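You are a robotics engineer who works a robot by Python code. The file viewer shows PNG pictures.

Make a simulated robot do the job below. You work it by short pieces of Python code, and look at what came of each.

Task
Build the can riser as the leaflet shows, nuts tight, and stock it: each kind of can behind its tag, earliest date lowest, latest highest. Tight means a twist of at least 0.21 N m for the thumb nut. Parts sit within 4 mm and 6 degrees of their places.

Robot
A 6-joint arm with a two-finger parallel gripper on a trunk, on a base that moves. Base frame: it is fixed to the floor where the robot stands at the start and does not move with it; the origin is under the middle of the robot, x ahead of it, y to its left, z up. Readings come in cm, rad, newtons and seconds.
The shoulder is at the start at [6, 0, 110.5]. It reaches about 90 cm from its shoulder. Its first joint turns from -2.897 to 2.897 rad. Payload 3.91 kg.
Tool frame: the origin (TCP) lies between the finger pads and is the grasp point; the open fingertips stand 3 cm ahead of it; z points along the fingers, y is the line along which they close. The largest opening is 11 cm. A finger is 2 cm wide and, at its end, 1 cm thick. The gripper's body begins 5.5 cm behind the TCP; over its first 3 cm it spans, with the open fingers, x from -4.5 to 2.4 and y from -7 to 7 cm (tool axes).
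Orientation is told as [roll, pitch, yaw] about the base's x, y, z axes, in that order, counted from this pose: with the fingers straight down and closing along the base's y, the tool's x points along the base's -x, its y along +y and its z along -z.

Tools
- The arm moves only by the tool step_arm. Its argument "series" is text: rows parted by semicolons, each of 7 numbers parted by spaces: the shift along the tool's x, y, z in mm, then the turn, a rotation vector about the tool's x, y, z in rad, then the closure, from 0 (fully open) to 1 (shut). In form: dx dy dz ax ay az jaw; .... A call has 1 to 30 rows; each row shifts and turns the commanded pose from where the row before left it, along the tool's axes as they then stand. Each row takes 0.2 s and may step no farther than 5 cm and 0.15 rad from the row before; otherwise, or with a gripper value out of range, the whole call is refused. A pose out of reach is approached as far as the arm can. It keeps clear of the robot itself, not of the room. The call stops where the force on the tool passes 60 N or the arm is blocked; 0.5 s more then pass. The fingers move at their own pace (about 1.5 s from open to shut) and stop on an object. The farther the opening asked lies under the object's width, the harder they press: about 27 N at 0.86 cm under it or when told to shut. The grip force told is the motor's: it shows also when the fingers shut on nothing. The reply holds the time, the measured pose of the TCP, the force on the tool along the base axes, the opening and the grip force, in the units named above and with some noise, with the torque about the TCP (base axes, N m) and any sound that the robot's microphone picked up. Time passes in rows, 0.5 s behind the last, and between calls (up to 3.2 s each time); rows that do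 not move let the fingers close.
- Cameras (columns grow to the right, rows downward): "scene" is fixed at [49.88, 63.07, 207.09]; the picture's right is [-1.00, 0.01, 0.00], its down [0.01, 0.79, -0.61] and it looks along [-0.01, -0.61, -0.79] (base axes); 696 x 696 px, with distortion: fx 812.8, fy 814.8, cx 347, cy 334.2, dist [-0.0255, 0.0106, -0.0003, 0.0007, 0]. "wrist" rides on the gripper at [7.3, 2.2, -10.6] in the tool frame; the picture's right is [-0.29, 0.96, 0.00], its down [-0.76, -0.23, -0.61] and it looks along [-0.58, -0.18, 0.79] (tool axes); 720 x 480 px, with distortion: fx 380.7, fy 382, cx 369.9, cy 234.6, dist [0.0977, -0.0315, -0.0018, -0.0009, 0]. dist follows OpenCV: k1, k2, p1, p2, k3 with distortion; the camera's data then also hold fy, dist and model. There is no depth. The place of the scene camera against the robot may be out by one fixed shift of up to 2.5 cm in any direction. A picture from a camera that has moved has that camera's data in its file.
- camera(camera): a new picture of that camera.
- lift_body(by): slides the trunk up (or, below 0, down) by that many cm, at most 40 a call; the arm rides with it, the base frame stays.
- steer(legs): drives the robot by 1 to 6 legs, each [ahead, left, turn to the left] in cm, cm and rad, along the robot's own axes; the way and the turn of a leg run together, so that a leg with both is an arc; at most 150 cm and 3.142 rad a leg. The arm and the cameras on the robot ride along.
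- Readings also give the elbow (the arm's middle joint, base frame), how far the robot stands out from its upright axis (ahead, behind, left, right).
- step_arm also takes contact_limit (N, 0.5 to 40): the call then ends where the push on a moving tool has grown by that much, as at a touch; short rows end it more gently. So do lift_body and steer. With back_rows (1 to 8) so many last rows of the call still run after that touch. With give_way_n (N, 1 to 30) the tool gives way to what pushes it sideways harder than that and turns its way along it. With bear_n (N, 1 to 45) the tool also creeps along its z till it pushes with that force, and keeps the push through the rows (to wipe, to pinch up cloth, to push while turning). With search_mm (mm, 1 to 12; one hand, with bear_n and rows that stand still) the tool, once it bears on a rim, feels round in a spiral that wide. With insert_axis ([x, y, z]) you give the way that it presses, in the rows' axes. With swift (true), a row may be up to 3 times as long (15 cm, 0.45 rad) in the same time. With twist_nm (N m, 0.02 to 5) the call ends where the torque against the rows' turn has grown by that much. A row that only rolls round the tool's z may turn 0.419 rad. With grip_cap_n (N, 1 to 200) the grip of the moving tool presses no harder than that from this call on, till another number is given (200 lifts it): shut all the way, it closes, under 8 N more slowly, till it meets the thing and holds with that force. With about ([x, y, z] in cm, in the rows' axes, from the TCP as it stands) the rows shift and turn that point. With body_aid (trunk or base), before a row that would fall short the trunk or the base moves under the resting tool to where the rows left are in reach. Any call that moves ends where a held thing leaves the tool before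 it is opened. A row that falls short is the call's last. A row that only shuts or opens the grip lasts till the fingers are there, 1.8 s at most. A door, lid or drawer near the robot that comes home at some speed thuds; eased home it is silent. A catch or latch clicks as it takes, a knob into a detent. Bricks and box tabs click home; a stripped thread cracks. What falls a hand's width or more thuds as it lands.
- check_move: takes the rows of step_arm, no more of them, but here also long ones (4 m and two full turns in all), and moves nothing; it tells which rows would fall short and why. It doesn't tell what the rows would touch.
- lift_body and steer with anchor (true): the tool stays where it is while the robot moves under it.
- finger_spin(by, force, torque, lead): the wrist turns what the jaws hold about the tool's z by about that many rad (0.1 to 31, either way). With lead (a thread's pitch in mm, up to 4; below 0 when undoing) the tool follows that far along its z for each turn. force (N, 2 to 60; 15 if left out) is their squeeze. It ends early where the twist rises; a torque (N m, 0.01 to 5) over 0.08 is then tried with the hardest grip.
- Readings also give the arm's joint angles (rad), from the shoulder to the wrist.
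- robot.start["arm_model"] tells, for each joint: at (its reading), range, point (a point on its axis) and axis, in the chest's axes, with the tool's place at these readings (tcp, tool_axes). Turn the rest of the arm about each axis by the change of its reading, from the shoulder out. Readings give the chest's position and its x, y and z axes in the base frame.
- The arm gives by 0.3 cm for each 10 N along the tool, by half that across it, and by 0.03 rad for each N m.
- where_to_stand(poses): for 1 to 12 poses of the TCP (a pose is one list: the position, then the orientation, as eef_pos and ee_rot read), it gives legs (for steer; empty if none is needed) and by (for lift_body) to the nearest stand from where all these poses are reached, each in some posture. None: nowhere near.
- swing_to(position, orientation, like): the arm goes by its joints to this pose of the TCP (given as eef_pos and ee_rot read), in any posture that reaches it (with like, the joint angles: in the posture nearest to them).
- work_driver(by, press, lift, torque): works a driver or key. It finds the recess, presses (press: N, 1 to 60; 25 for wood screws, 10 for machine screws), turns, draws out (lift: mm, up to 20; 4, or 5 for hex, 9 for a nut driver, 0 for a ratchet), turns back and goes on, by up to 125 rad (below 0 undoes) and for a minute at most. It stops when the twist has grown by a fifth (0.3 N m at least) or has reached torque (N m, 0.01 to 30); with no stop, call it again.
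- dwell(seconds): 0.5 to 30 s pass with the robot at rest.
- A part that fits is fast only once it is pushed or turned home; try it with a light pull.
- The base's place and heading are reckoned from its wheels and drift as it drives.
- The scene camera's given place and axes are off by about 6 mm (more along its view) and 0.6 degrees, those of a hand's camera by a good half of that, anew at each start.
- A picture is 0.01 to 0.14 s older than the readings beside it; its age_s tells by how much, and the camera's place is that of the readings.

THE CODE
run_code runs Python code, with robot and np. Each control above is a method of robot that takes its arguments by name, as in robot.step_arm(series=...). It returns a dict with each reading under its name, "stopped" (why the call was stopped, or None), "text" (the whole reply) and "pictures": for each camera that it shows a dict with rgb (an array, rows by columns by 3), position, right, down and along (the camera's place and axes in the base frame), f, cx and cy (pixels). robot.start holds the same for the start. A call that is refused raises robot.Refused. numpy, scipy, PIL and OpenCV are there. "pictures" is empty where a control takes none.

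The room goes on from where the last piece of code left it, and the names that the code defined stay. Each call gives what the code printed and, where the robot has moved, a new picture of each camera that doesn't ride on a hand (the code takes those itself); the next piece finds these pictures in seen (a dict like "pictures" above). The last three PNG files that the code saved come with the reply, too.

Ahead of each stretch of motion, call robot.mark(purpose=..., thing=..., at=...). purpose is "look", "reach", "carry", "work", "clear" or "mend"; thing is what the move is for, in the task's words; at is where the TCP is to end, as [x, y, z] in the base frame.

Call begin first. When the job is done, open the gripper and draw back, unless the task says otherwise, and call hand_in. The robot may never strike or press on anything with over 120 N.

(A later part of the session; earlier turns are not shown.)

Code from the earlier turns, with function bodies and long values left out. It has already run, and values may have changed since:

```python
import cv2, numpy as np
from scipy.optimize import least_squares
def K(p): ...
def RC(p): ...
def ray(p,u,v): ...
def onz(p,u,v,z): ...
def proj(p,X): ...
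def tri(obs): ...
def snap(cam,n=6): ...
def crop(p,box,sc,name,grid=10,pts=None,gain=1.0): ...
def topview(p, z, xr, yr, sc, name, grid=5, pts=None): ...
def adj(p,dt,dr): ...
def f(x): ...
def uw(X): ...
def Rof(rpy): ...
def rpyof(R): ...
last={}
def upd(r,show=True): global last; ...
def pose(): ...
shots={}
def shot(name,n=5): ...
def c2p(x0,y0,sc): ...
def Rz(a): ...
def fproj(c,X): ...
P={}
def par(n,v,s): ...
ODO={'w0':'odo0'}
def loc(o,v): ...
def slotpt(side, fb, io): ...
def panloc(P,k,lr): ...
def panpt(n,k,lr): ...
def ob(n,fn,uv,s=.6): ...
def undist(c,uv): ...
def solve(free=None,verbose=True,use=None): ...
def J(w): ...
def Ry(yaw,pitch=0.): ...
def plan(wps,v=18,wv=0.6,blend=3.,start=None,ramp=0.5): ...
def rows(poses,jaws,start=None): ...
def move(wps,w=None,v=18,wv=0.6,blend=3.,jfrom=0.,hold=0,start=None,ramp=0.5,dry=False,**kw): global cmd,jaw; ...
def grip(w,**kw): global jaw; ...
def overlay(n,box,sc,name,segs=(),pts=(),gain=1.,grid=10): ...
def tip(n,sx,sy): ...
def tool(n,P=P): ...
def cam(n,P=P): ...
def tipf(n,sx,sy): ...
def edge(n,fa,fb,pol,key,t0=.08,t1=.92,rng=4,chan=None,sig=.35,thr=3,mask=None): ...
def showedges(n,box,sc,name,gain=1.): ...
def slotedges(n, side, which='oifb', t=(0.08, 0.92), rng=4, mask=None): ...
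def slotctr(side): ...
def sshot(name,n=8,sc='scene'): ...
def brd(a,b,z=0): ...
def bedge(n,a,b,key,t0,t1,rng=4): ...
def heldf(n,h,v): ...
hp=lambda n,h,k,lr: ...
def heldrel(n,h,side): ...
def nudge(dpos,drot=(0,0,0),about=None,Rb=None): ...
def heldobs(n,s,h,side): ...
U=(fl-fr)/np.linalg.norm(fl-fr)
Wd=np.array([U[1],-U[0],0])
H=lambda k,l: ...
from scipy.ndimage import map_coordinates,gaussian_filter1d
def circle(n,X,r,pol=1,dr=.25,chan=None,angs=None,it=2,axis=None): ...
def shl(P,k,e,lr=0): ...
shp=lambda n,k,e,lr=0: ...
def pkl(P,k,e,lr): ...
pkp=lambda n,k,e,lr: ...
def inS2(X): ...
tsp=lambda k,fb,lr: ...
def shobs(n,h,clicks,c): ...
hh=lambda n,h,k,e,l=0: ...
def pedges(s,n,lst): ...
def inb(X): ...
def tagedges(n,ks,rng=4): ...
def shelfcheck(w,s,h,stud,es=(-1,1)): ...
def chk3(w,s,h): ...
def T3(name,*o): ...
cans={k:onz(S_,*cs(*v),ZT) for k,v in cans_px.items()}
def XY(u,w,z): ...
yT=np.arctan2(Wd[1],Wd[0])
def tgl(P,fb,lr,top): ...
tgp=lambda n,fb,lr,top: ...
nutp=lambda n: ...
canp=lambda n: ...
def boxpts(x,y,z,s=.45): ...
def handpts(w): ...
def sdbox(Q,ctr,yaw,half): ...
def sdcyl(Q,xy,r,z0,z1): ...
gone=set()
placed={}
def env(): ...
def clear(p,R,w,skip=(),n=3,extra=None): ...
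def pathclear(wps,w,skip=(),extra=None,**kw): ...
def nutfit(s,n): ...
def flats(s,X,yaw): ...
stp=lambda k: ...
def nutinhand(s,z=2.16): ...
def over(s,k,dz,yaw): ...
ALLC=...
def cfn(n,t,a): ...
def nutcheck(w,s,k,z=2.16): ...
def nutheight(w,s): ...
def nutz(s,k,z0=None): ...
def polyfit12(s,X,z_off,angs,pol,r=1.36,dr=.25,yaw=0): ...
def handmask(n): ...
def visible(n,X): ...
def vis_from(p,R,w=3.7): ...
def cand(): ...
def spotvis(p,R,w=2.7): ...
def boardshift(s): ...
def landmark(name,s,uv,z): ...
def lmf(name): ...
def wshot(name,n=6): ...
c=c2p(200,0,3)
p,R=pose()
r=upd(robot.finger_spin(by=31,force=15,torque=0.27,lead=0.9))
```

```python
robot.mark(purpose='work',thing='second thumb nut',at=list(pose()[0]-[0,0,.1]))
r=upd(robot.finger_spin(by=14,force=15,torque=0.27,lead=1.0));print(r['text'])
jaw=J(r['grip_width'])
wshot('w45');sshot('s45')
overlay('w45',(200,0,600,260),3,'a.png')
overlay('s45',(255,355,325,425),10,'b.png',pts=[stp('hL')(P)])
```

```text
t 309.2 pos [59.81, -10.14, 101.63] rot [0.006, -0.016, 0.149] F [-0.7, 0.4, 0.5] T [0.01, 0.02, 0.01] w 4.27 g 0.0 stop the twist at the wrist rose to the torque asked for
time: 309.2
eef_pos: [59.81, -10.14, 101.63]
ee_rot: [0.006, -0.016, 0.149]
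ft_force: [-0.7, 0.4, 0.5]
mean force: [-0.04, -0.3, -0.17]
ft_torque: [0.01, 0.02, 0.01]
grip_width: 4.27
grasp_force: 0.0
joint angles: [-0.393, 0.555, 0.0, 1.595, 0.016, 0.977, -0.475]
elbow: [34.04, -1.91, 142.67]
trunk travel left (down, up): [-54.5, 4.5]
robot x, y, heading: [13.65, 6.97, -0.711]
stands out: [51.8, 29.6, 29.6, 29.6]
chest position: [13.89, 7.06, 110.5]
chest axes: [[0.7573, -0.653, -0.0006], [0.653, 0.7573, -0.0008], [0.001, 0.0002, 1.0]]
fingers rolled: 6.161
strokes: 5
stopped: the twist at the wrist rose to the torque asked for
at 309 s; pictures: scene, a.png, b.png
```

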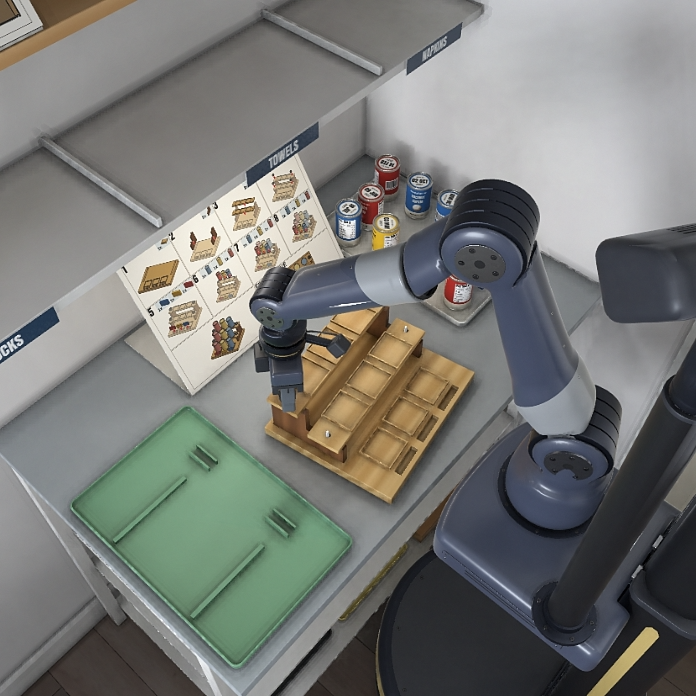

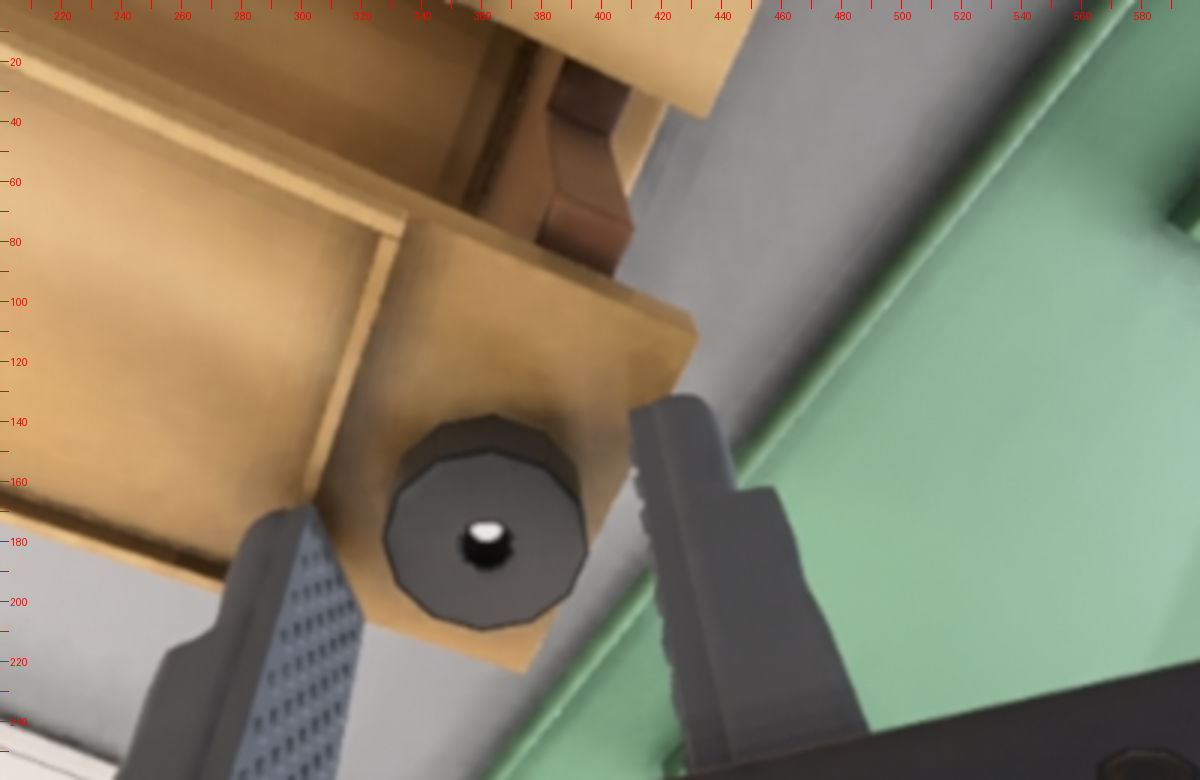

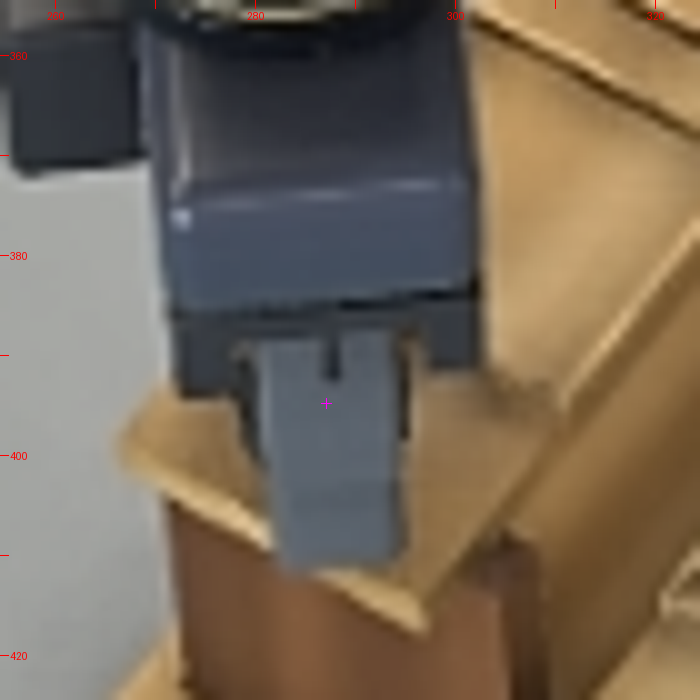

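```python
C=cam('w45');t,R=tool('w45')
for uv in[(86,338),(617,216.5),(350,275),(19,426),(696,298)]:
    o,d=ray(C,*uv);o=R.T@(o-t);d=R.T@d;print(uv,(o+d*(-5.5-o[2])/d[2]).round(2),(o+d*(2.4-o[0])/d[0]).round(2))
# can rim: outer silhouette on the side away from the camera
for s,k in(('w37','B_mar'),('w37','Y_may'),('w40','R_jun'),('w40','Y_jan'),('w25','Y_aug')):
    C=cam(s);ctr=circle(s,canp(k)(P),1.9,pol=-1,dr=.3,chan=[1,0,0] if k[0]=='B' else [0,0,1],it=3)[0]
    a0=np.degrees(np.arctan2(*(ctr-C['position'])[1::-1]));img=C['rgb'].astype(float).mean(2);o=[]
    for da in(0,90,-90,180):
        a=np.radians(a0+da);rr=np.arange(2.1,3.2,.05);uv=fproj(C,ctr+np.outer(rr,[np.cos(a),np.sin(a),0]));pr=map_coordinates(img,[uv[:,1],uv[:,0]],order=1);o.append(round(rr[np.argmax(pr)],2))
    print(s,k,'bright rim at r',o,'view slope',round(np.linalg.norm((ctr-C['position'])[:2])/(C['position'][2]-ctr[2]),2))
# lowest shelf front edge as a line along u
pts=[('w0',c2p(0,0,3)(*xy)) for xy in((700,8),(900,112),(1180,252))]+[('s0',c2p(200,420,3)(*xy)) for xy in((650,452),(480,642),(330,805))]
def f(x):
    r=[]
    for s,uv in pts:
        o,d=ray(cam(s),*uv);r.append((o+d*(x[1]-o[2])/d[2])@Wd-x[0])
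    return r
so=least_squares(f,[36,10]);print('lowest shelf front w,z',so.x,so.fun)
```

```text
(86, 338) [ 2.32 -5.29 -5.5 ] [ 2.4  -5.15 -5.59]
(617, 216.5) [ 2.33  5.41 -5.5 ] [ 2.4   5.37 -5.58]
(350, 275) [ 2.36  0.71 -5.5 ] [ 2.4   0.72 -5.54]
(19, 426) [-0.18 -9.47 -5.5 ] [ 2.4 -5.2 -7.4]
(696, 298) [-0.15  6.91 -5.5 ] [ 2.4   5.42 -7.38]
w37 B_mar bright rim at r [np.float64(2.75), np.float64(2.65), np.float64(2.2), np.float64(2.55)] view slope 0.53
w37 Y_may bright rim at r [np.float64(2.35), np.float64(2.7), np.float64(2.45), np.float64(2.55)] view slope 0.58
w40 R_jun bright rim at r [np.float64(2.75), np.float64(2.65), np.float64(2.8), np.float64(2.6)] view slope 0.46
w40 Y_jan bright rim at r [np.float64(2.9), np.float64(2.7), np.float64(2.65), np.float64(2.45)] view slope 0.98
w25 Y_aug bright rim at r [np.float64(2.8), np.float64(2.65), np.float64(2.65), np.float64(2.55)] view slope 0.68
lowest shelf front w,z [35.566 15.109] [-0.212 -0.008  0.15  -0.473 -0.017  0.56 ]
at 309 s; pictures: none, as the robot has not moved
```

```python
crop(shots['s45'],(330,470,530,696),5,'a.png',gain=2.2)
ZC=94.82
def handpts(w):
    d={}
    d['tip']=np.concatenate([boxpts((-1,1),(s*w/2,s*(w/2+1.15)),(.2,3.05),.3) for s in(1,-1)])
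    d['finger']=np.concatenate([boxpts((-1,1),(s*w/2,s*(w/2+1.6)),(-4,.2)) for s in(1,-1)]+[boxpts((-1.3,1.3),(s*w/2,s*(w/2+1.8)),(-5.5,-4)) for s in(1,-1)])
    d['body']=np.concatenate([boxpts((-2.4,2.4),(-5.4,5.4),(-7.4,-5.5),.5),boxpts((-2.6,2.6),(-6.2,6.2),(-10.5,-7.4),.7),boxpts((-4.8,-2.4),(-2.2,2.2),(-10.5,-5.5),.6)])
    a=np.linspace(0,2*np.pi,24,endpoint=False);d['wrist']=np.array([[r*np.cos(t),r*np.sin(t),z] for t in a for z,r in[(-11,4.4),(-13,4.4),(-15,4.5),(-17,5),(-19,5.5),(-21,5.5),(-23,5),(-25,4)]])
    d['cam']=boxpts((6,10.6),(.3,4.6),(-14.2,-9.4),1.)
    return d
_env=env
def env():
    E=_env()
    for k in cans:
        if k not in gone: E[k]=lambda Q,k=k:sdcyl(Q,P[k],2.72,P['zz'][0],ZC)
    E['rimL']=lambda Q:sdbox(Q,XY(-7.1,63.7,86.7),yT,np.array([19.5,.5,.7]));E['rimR']=lambda Q:sdbox(Q,XY(-33.2,63.7,86.7),yT,np.array([19.5,.5,.7]))
    E['rimF']=lambda Q:sdbox(Q,XY(-20,44.3,86.7),yT,np.array([.5,13.3,.7]));E['rimB']=lambda Q:sdbox(Q,XY(-20,83.,86.7),yT,np.array([.5,13.3,.7]))
    E['wall']=lambda Q:Q@U+34.15
    return E
placed['nut_hL']=lambda Q:sdcyl(Q,stp('hL')(P)[:2],1.4,97.3,99.0)
def nutgrasp(n,yaw,tilt,tipz):
    # tilt>0: the fingers point away from the camera's side
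    R=Ry(yaw,-tilt);return np.r_[P[n],tipz+.45]-R@[0,0,2.6],R
for dy in(-25,-13,0,12):
  for tl in(6,8,10):
    p_,R_=nutgrasp('n4',yT+np.radians(dy),np.radians(tl),87.0);wc=p_-R_@[0,0,20.5]
    print('n4',dy,tl,round(np.linalg.norm(wc-XY(-.3,11.05,110.5)),1),clear(p_,R_,3.4,skip=['n4'],n=4))
for dy in(-100,-90,-80):
  for tl in(4,6,8):
    p_,R_=nutgrasp('n3',yT+np.radians(dy),np.radians(tl),87.0);print('n3',dy,tl,clear(p_,R_,3.5,skip=['n3'],n=4))
print(flats('w40',nutp('n4')(P),yT-np.pi/2+.3),flats('w25',nutp('n3')(P),yT-.7))
```

```text
n4 -25 6 69.5 [(-0.32, 'tip', 'rimB'), (-0.2, 'finger', 'R_jun'), (0.43, 'body', 'R_jun'), (0.57, 'tip', 'R_jun')]
n4 -25 8 68.7 [(-0.44, 'finger', 'R_jun'), (-0.3, 'tip', 'rimB'), (0.32, 'body', 'R_jun'), (0.49, 'tip', 'R_jun')]
n4 -25 10 67.9 [(-0.67, 'finger', 'R_jun'), (-0.27, 'tip', 'rimB'), (0.19, 'body', 'R_jun'), (0.41, 'tip', 'R_jun')]
n4 -13 6 69.4 [(-0.09, 'tip', 'rimB'), (0.25, 'finger', 'R_jun'), (0.43, 'body', 'R_jun'), (0.52, 'body', 'B_x')]
n4 -13 8 68.6 [(-0.1, 'tip', 'rimB'), (0.01, 'finger', 'R_jun'), (0.32, 'body', 'B_x'), (0.32, 'body', 'R_jun')]
n4 -13 10 67.8 [(-0.24, 'finger', 'R_jun'), (-0.11, 'tip', 'rimB'), (0.19, 'body', 'B_x'), (0.19, 'body', 'R_jun')]
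n4 0 6 69.5 [(0.43, 'body', 'B_x'), (0.43, 'body', 'R_jun'), (0.53, 'tip', 'rimB'), (0.68, 'finger', 'R_jun')]
n4 0 8 68.7 [(0.32, 'body', 'B_x'), (0.32, 'body', 'R_jun'), (0.42, 'finger', 'R_jun'), (0.52, 'tip', 'rimB')]
n4 0 10 67.9 [(0.16, 'finger', 'R_jun'), (0.19, 'body', 'B_x'), (0.19, 'body', 'R_jun'), (0.51, 'tip', 'rimB')]
n4 12 6 69.7 [(-0.04, 'tip', 'rimB'), (0.43, 'body', 'B_x'), (0.43, 'body', 'R_jun'), (0.79, 'finger', 'R_jun')]
n4 12 8 68.9 [(-0.05, 'tip', 'rimB'), (0.32, 'body', 'B_x'), (0.32, 'body', 'R_jun'), (0.54, 'finger', 'R_jun')]
n4 12 10 68.2 [(-0.06, 'tip', 'rimB'), (0.19, 'body', 'B_x'), (0.19, 'body', 'R_jun'), (0.29, 'finger', 'R_jun')]
n3 -100 4 [(0.22, 'body', 'wall'), (0.54, 'body', 'B_mar'), (0.54, 'body', 'Y_aug'), (0.71, 'finger', 'B_mar')]
n3 -100 6 [(0.43, 'body', 'B_mar'), (0.43, 'body', 'Y_aug'), (0.51, 'body', 'wall'), (0.57, 'finger', 'B_mar')]
n3 -100 8 [(0.32, 'body', 'B_mar'), (0.32, 'body', 'Y_aug'), (0.43, 'finger', 'B_mar'), (0.81, 'body', 'wall')]
n3 -90 4 [(0.54, 'body', 'B_mar'), (0.54, 'body', 'wall'), (0.74, 'finger', 'B_mar'), (0.78, 'wrist', 'wall')]
n3 -90 6 [(0.43, 'body', 'B_mar'), (0.54, 'body', 'Y_aug'), (0.69, 'finger', 'B_mar'), (0.83, 'body', 'wall')]
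n3 -90 8 [(0.32, 'body', 'B_mar'), (0.32, 'body', 'Y_aug'), (0.66, 'finger', 'B_mar'), (1.13, 'body', 'wall')]
n3 -80 4 [(0.22, 'body', 'wall'), (0.54, 'body', 'B_mar'), (0.78, 'wrist', 'wall'), (0.99, 'finger', 'B_mar')]
n3 -80 6 [(0.43, 'body', 'B_mar'), (0.51, 'body', 'wall'), (1.0, 'finger', 'B_mar'), (1.22, 'body', 'Y_aug')]
n3 -80 8 [(0.33, 'body', 'B_mar'), (0.81, 'body', 'wall'), (0.92, 'body', 'Y_aug'), (0.99, 'finger', 'B_mar')]
{'r': np.float64(1.435), 'amp': np.float64(0.034), 'flat_deg': np.float64(-1.2)} {'r': np.float64(1.434), 'amp': np.float64(0.006), 'flat_deg': np.float64(-1.3)}
at 309 s; pictures: a.png
```

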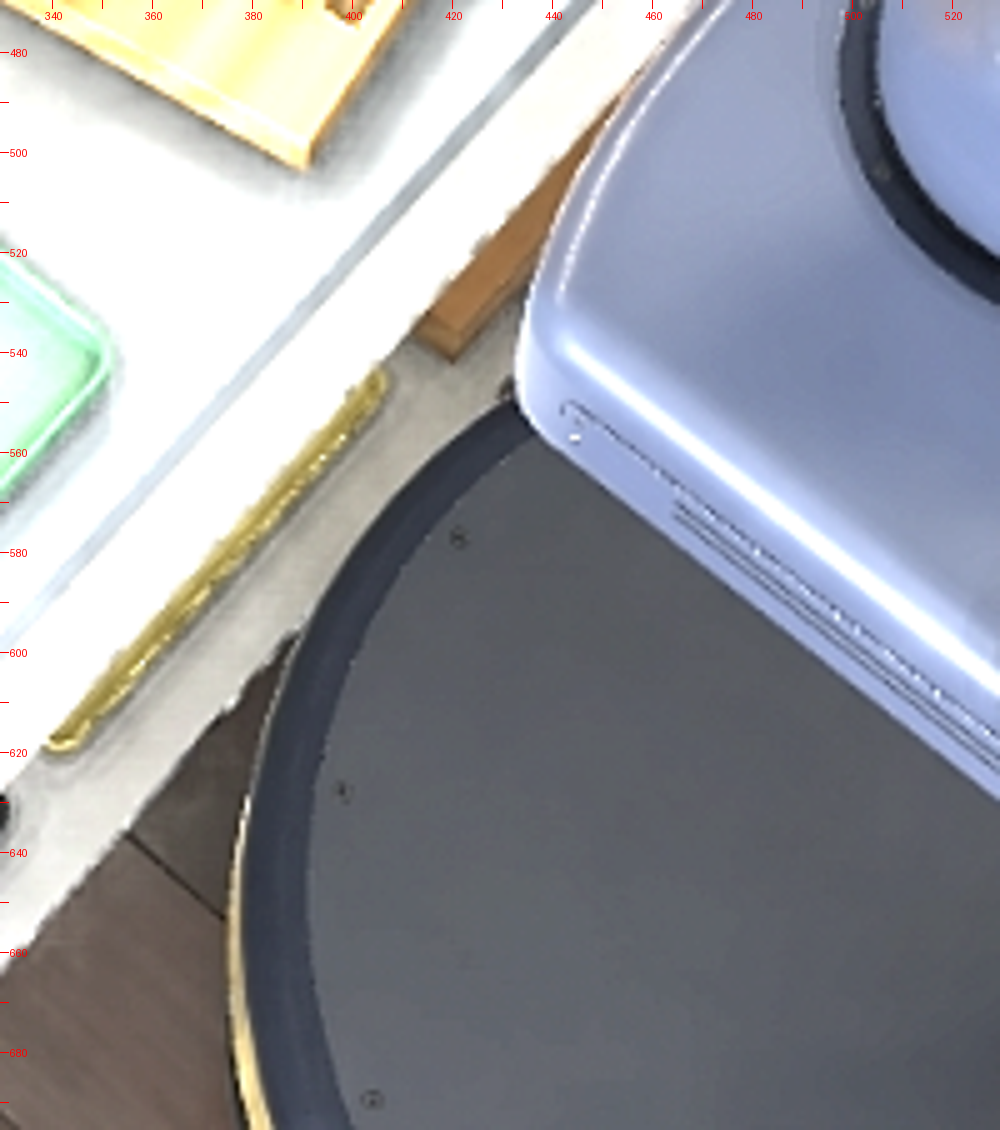

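```python
p,R=pose()
robot.mark(purpose='clear',thing='second thumb nut',at=list(p+[0,0,4]))
move([(p+[0,0,2],Ry(last['ee_rot'][2])),(p+XY(-2,0,4),Ry(-.15))],v=8,blend=1)
robot.mark(purpose='reach',thing='third thumb nut',at=[*P['n4'],90])
r=upd(robot.steer(legs=[[-0.7,-14.3,0]]));print(r['text'])
par('odoB',np.zeros(3),[.6,.6,.015]);CUR='odoB'
def rawpose(): return np.array(last['eef_pos'],float),Rof(last['ee_rot'])
def pose():
    t,R=rawpose();x=P[CUR];return Rz(x[2])@t+[x[0],x[1],0],Rz(x[2])@R
def shot(name,n=5):
    p=snap('wrist',n);p['tcp'],p['R']=rawpose();p['w']=last['grip_width'];shots[name]=p;ODO[name]=CUR;return p
wshot('w46');sshot('s46');print('board shift',boardshift('s46'))
overlay('w46',(0,0,720,480),2,'a.png',pts=[cfn(*a)(P) for a in ALLC]+[brd(1,1)(P),brd(1,-1)(P),canp('R_nov')(P)],grid=0)
```

```text
t 311.0 pos [58.4, -11.69, 105.58] rot [0.0, -0.003, -0.147] F [-0.6, -0.4, 0.2] T [0.02, 0.04, -0.01] w 4.27 g 0.1 stop None
  err [-0.11 -0.03 -0.05] [-0.    -0.003  0.003] q [-0.356, 0.478, 0.0, 1.574, -0.002, 1.087, -0.208] trunk [-54.5, 4.5]
   ["joints allow a turn about the tool's z of: [3.142, -2.793]"]
t 312.7 pos [48.73, -22.12, 105.62] rot [0.0, -0.006, -0.153] F [0.1, 0.4, -0.3] T [0.0, -0.01, 0.01] w 4.27 g 0.1 stop None
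time: 312.7
eef_pos: [48.73, -22.12, 105.62]
ee_rot: [0.0, -0.006, -0.153]
ft_force: [0.1, 0.4, -0.3]
ft_torque: [0.0, -0.01, 0.01]
grip_width: 4.27
grasp_force: 0.1
joint angles: [-0.354, 0.476, 0.0, 1.573, 0.002, 1.087, -0.208]
elbow: [21.98, -11.92, 144.22]
trunk travel left (down, up): [-54.5, 4.5]
robot x, y, heading: [4.36, -3.07, -0.711]
stands out: [51.1, 29.6, 29.6, 29.6]
chest position: [4.23, -3.17, 110.49]
chest axes: [[0.7569, -0.6535, -0.0006], [0.6535, 0.7569, -0.0007], [0.0009, 0.0002, 1.0]]
{'s25e': 0.18}
{'s46e': 0.34}
board shift [-0.001  0.023  0.     0.001]
at 313 s; pictures: scene, a.png
```

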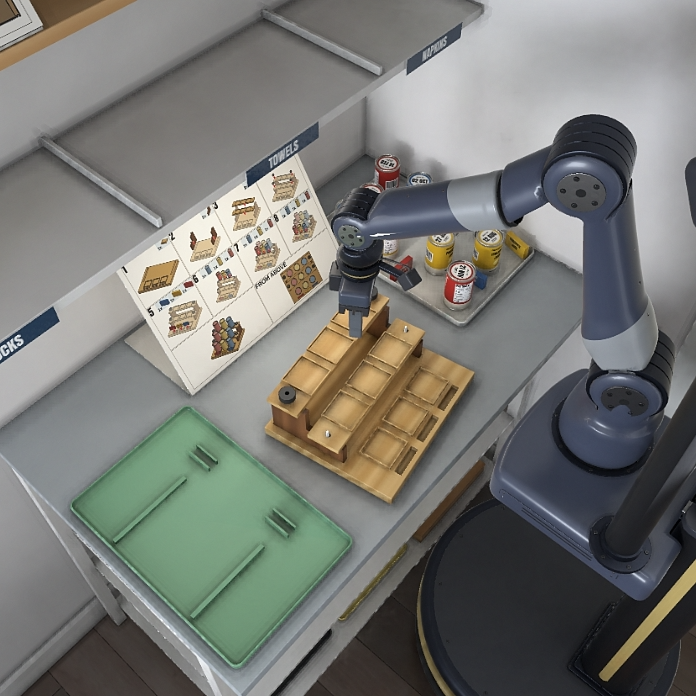

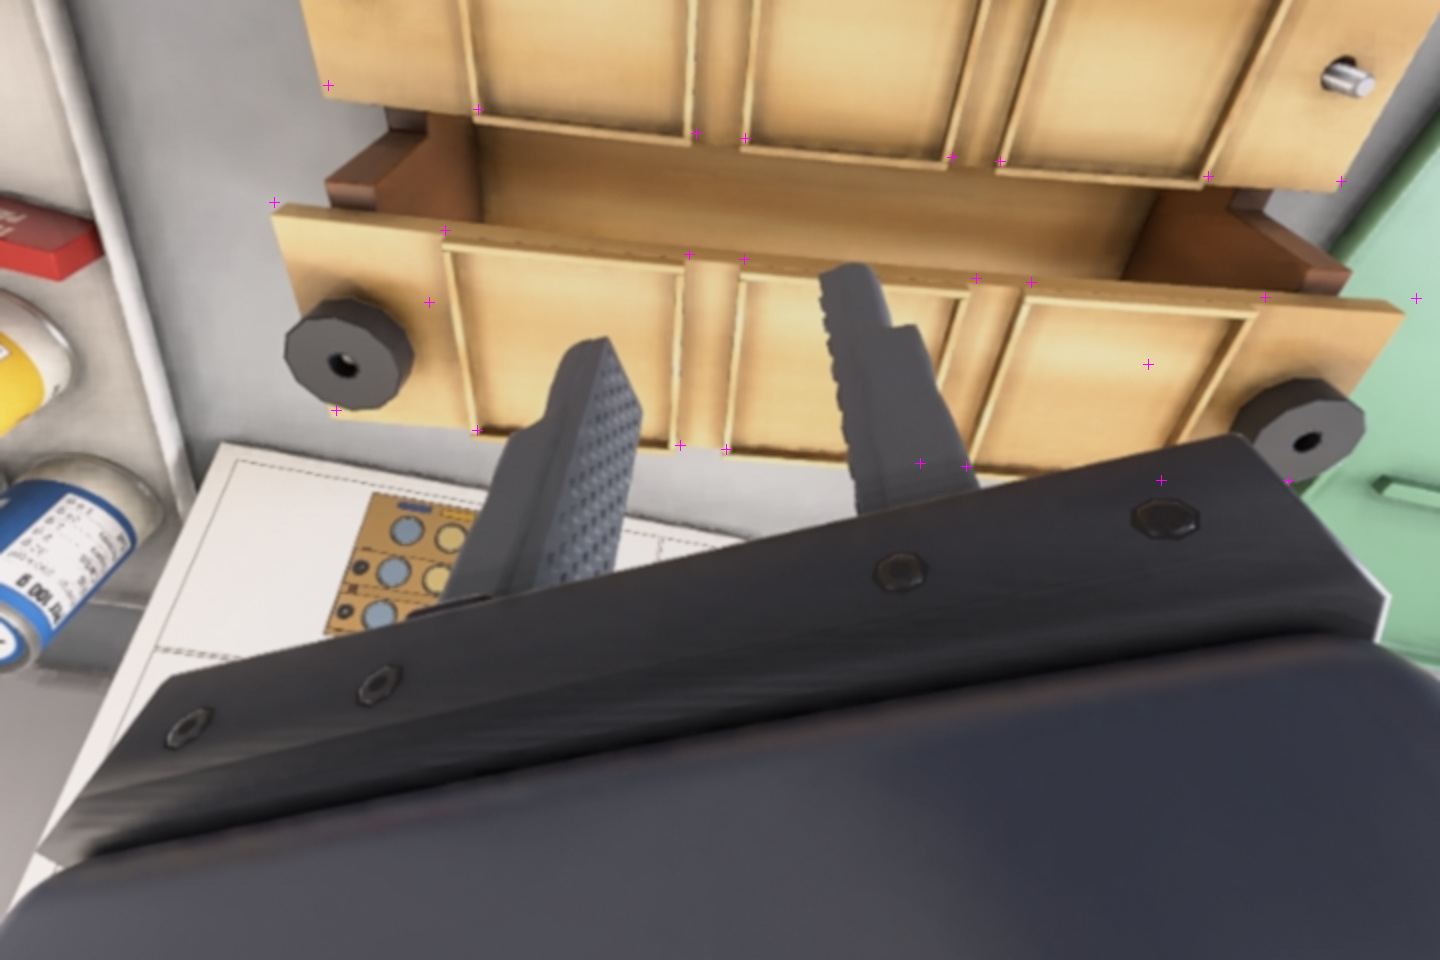

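```python
c=c2p(0,0,2)
par('hiS3',P['hiS'],[.08,.08,.01,.004]);par('loS3',P['loS'],[.08,.08,.01,.004])
for a,xy in [(('hiS3','c',(1,-1)),(271,215)),(('hiS3','c',(-1,-1)),(1406,313)),(('hiS3','c',(1,1)),(332,418)),(('loS3','c',(1,1)),(324,97)),(('loS3','c',(-1,1)),(1336,192)),
  (('hiS3','p',(1,1,-1)),(442,243)),(('hiS3','p',(1,-1,-1)),(686,268)),(('hiS3','p',(0,1,-1)),(738,273)),(('hiS3','p',(0,-1,-1)),(971,292)),(('hiS3','p',(-1,1,-1)),(1025,296)),(('hiS3','p',(-1,-1,-1)),(1258,312)),(('hiS3','p',(1,1,1)),(472,439)),(('hiS3','p',(1,-1,1)),(676,454)),(('hiS3','p',(0,1,1)),(722,458)),
  (('loS3','p',(1,1,1)),(473,121)),(('loS3','p',(1,-1,1)),(692,146)),(('loS3','p',(0,1,1)),(741,151)),(('loS3','p',(0,-1,1)),(948,169)),(('loS3','p',(-1,1,1)),(996,173)),(('loS3','p',(-1,-1,1)),(1203,189))]: ob('w46',cfn(*a),c(*xy),.7)
ob('w46',tgp('tR',1,1,1),c(57,280),1.);ob('w46',tgp('tR',-1,1,1),c(52,249),1.)
solve(free=['odoB','n_w46','hiS3','loS3'],use=['w46'],verbose=False)
for k in('odoB','n_w46'): print(k,P[k].round(4))
print(P['hiS3']-P['hiS'],P['loS3']-P['loS'])
print('lL stud',inb(onz(cam('w46'),*c(1364,87),P['loS'][2]+1.125)),inb(stp('lL')(P)))
for k,xy in(('hR',(345,365)),('hL',(1308,441))): print(k,[inb(onz(cam('w46'),*c(*xy),P['hiS'][2]+z)) for z in(1.5,1.7)],inb(stp(k)(P)))
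x=P['odoB'];base=Rz(x[2])@[4.3,-3.12,0]+[x[0],x[1],0];sh=base+Rz(-.711+x[2])@[5.97,-.1,0]+[0,0,110.5];print(uw(base),uw(sh))
p4,R4=nutgrasp('n4',yT,np.radians(7),87.0);print(np.linalg.norm(p4-R4@[0,0,20.5]-sh))
hv=np.r_[p4[:2]-XY(0,1.0,0)[:2],99.3]
wps=[(XY(3,55.5,104.5),Ry(-.4)),(XY(-11,61,100.3),Ry(yT,-.05)),(XY(-16,72,99.6),R4),(hv,R4)]
print(pathclear(wps,3.4));move(wps+[(p4,R4)],v=16,dry=True)
```

```text
{'w46': 0.46}
odoB [-0.24   0.047  0.004]
n_w46 [-0.011  0.002 -0.139 -0.001 -0.001  0.   ]
[ 0.033 -0.004 -0.003 -0.   ] [ 0.01  -0.007  0.004  0.003]
lL stud [-3.778 12.791  5.964] [-3.708 12.833  5.965]
hR [array([  4.018, -12.797,  10.827]), array([  3.89 , -12.692,  11.027])] [  3.905 -12.757  10.453]
hL [array([ 3.87 , 13.004, 10.827]), array([ 3.743, 12.815, 11.027])] [ 3.828 12.788 10.453]
[0.317 5.082 0.   ] [  0.211  11.052 110.5  ]
69.22735435326065
[(1.36, 'tip', 'R_jun'), (1.44, 'tip', 'B_x'), (1.77, 'tip', 'Y_may'), (2.02, 'wrist', 'shelf')]
21 rows every row is in reach
at 313 s; pictures: scene
```

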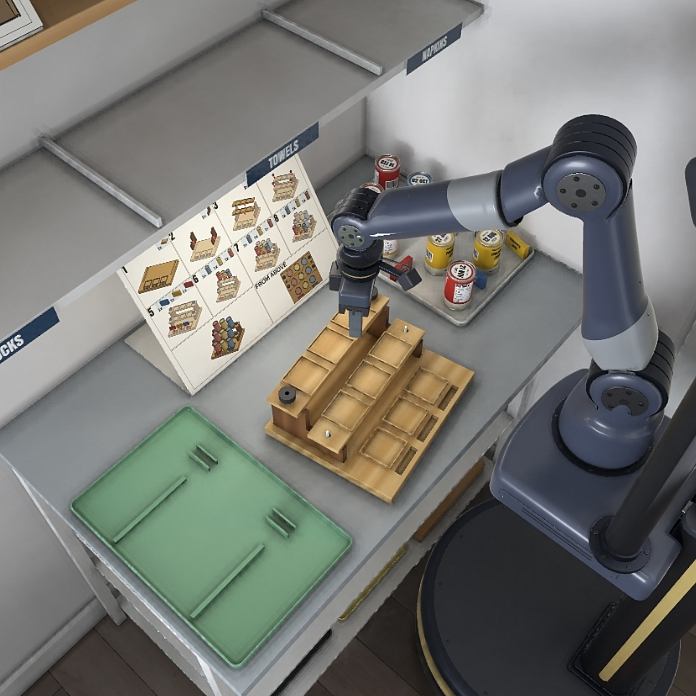

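```python
P['hiS']=P['hiS3'].copy();P['loS']=P['loS3'].copy()
robot.mark(purpose='reach',thing='third thumb nut',at=list(p4))
move(wps,v=14,w=3.4)
wshot('w47',10);sshot('s47')
overlay('w47',(0,0,720,480),2,'a.png',grid=0,gain=1.2,pts=[nutp('n4')(P)]+[canp(k)(P) for k in('R_jun','B_x','R_feb','B_oct')])
```

```text
t 317.8 pos [49.57, -64.76, 99.23] rot [0.001, -0.12, -0.706] F [0.7, -0.4, -0.3] T [-0.04, 0.01, 0.02] w 3.45 g 0.1 stop None
  err [ 0.    0.04 -0.07] [0.002 0.001 0.004] q [0.25, 1.314, 0.0, 0.257, 0.031, 1.452, -0.257] trunk [-54.5, 4.5]
   ["joints allow a turn about the tool's z of: [3.142, -2.618]"]
at 318 s; pictures: scene, a.png
```

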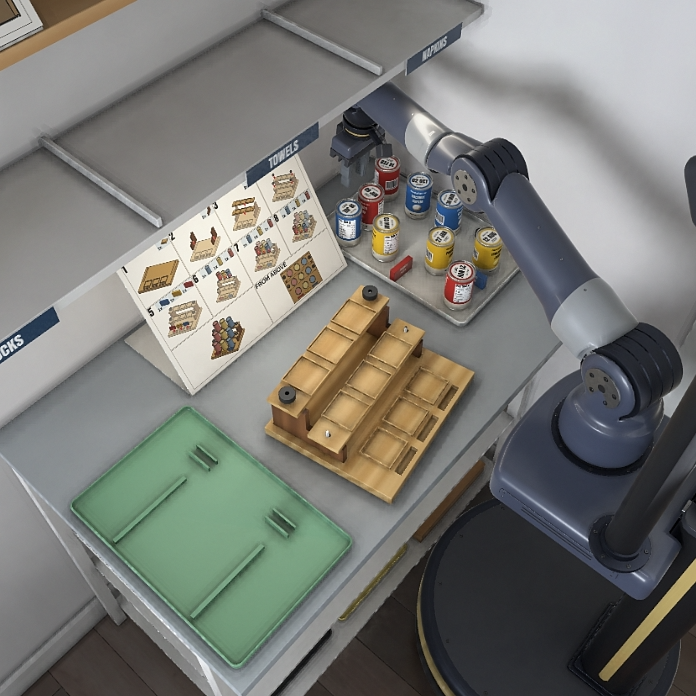

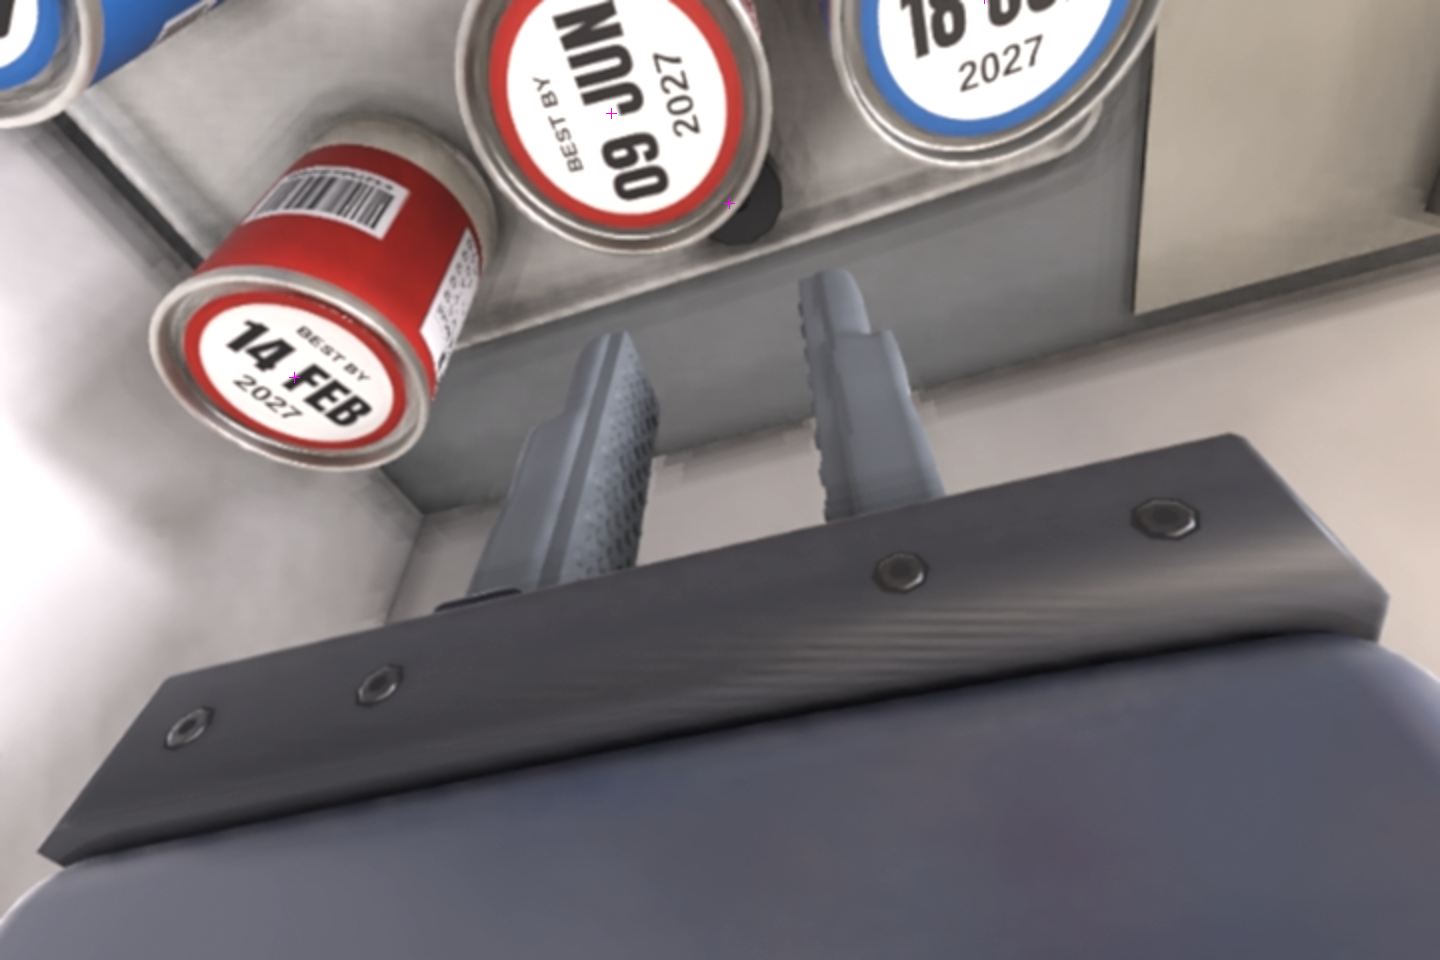

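```python
def canfit(s,k,angs=None,sig=.6):
    X_,r,e=circle(s,canp(k)(P),1.9,pol=-1,dr=.45,chan=[1,0,0] if k[0]=='B' else [0,0,1],it=3,angs=angs);print(k,(X_-canp(k)(P)).round(2),round(r,3),round(e,3));ob(s,canp(k),fproj(cam(s),X_)[0],sig)
a0=np.degrees(yT)
canfit('w47','R_feb');canfit('w47','R_jun',a0+np.arange(-130,131,10));canfit('w47','B_x',a0+np.arange(-60,61,6),1.5)
solve(free=['n_w47','odoB','n_w46','R_feb','B_x'],use=['w47','w46','s19'],verbose=False);print(P['n_w47'],P['odoB'])
rr=polyfit12('w47',nutp('n4')(P),0,np.arange(-10,101,10),1,yaw=yT,dr=.4);print(rr)
overlay('w47',(330,60,420,140),10,'a.png',gain=1.6,pts=[nutp('n4')(P)+1.38*np.array([np.cos(a),np.sin(a),0]) for a in np.radians(np.arange(0,360,30))])
overlay('w40',(500,0,610,80),10,'b.png',gain=1.6,pts=[nutp('n4')(P)+1.38*np.array([np.cos(a),np.sin(a),0]) for a in np.radians(np.arange(0,360,30))+yT]+[nutp('n4')(P)])
```

```text
R_feb [0.12 0.04 0.  ] 1.929 0.0
R_jun [0.09 0.14 0.  ] 1.929 0.0
B_x [0.14 0.14 0.  ] 1.915 0.0
{'s19': 0.38, 'w46': 0.46, 'w47': 0.21, 's19e': 0.22}
[-0.036 -0.074 -0.039  0.    -0.    -0.   ] [-0.262  0.002  0.003]
[1.65 1.62 1.63 1.7  1.38 1.38 1.36 1.38 1.38 1.38 1.41 1.42]
at 318 s; pictures: a.png, b.png
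```

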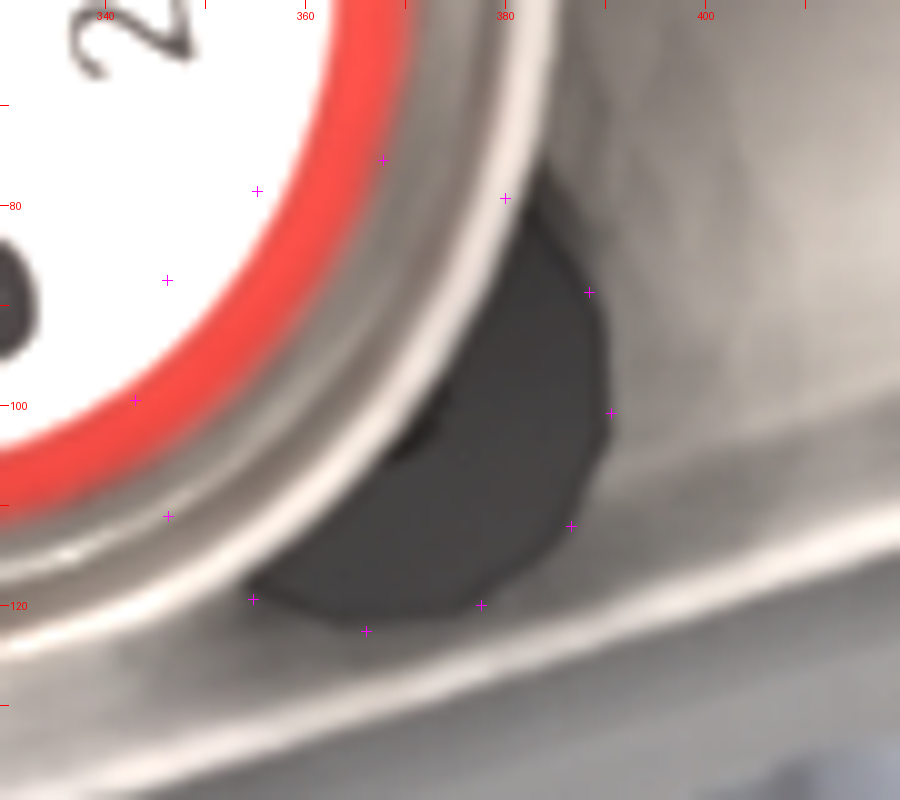

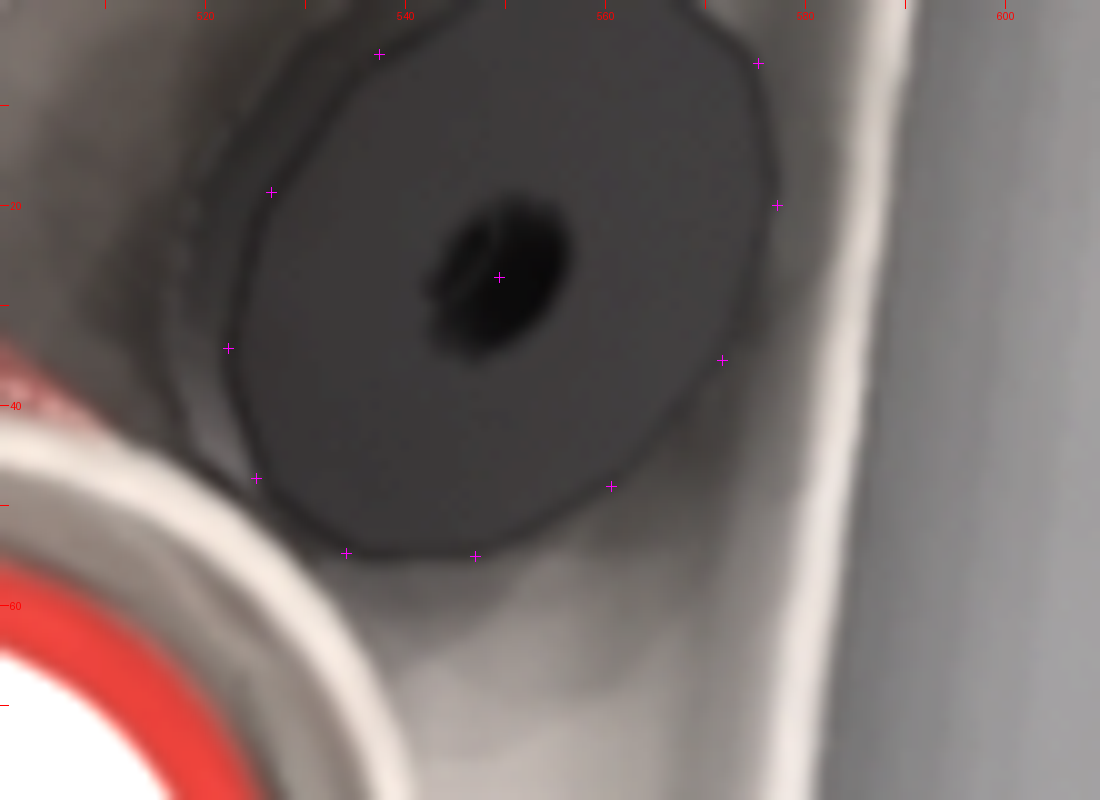

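```python
p4,R4=nutgrasp('n4',yT+.02,np.radians(6.5),87.0);n_=P['n_w47'][:3]
wps=[(p4+XY(0,-.35,5.5)-n_,R4),(p4+XY(0,-.05,1.8)-n_,R4)]
print(pathclear(wps+[(p4,R4)],3.4,skip=['n4'],v=5,blend=1));move(wps+[(p4,R4)],v=6,blend=1,dry=True)
robot.mark(purpose='reach',thing='third thumb nut',at=list(p4))
move(wps,v=6,blend=1)
wshot('w48',8)
overlay('w48',(0,0,720,480),2,'a.png',grid=0,gain=1.2,pts=[nutp('n4')(P)]+[canp(k)(P) for k in('R_jun','B_x','R_feb','B_oct')])
canfit('w48','R_jun',a0+np.arange(-130,131,10));solve(free=['n_w48'],use=['w48'],verbose=False);print(P['n_w48'],tool('w48')[0]-p4)
```

```text
[(0.41, 'body', 'B_x'), (0.41, 'body', 'R_jun'), (0.47, 'tip', 'rimB'), (0.71, 'finger', 'R_jun')]
11 rows every row is in reach
t 320.1 pos [50.39, -65.13, 91.83] rot [-0.002, -0.117, -0.693] F [0.1, 0.6, 0.3] T [-0.02, 0.0, 0.01] w 3.45 g 0.1 stop None
  err [-0.01  0.16 -0.04] [-0.004 -0.002 -0.004] q [0.244, 1.452, 0.0, 0.194, 0.031, 1.382, -0.269] trunk [-54.5, 4.5]
   ["joints allow a turn about the tool's z of: [3.142, -2.618]"]
R_jun [0.06 0.27 0.  ] 1.929 0.0
{'w48': 0.06}
[-0.065 -0.2    0.105  0.     0.     0.   ] [-0.073  0.067  1.901]
at 320 s; pictures: scene, a.png
```

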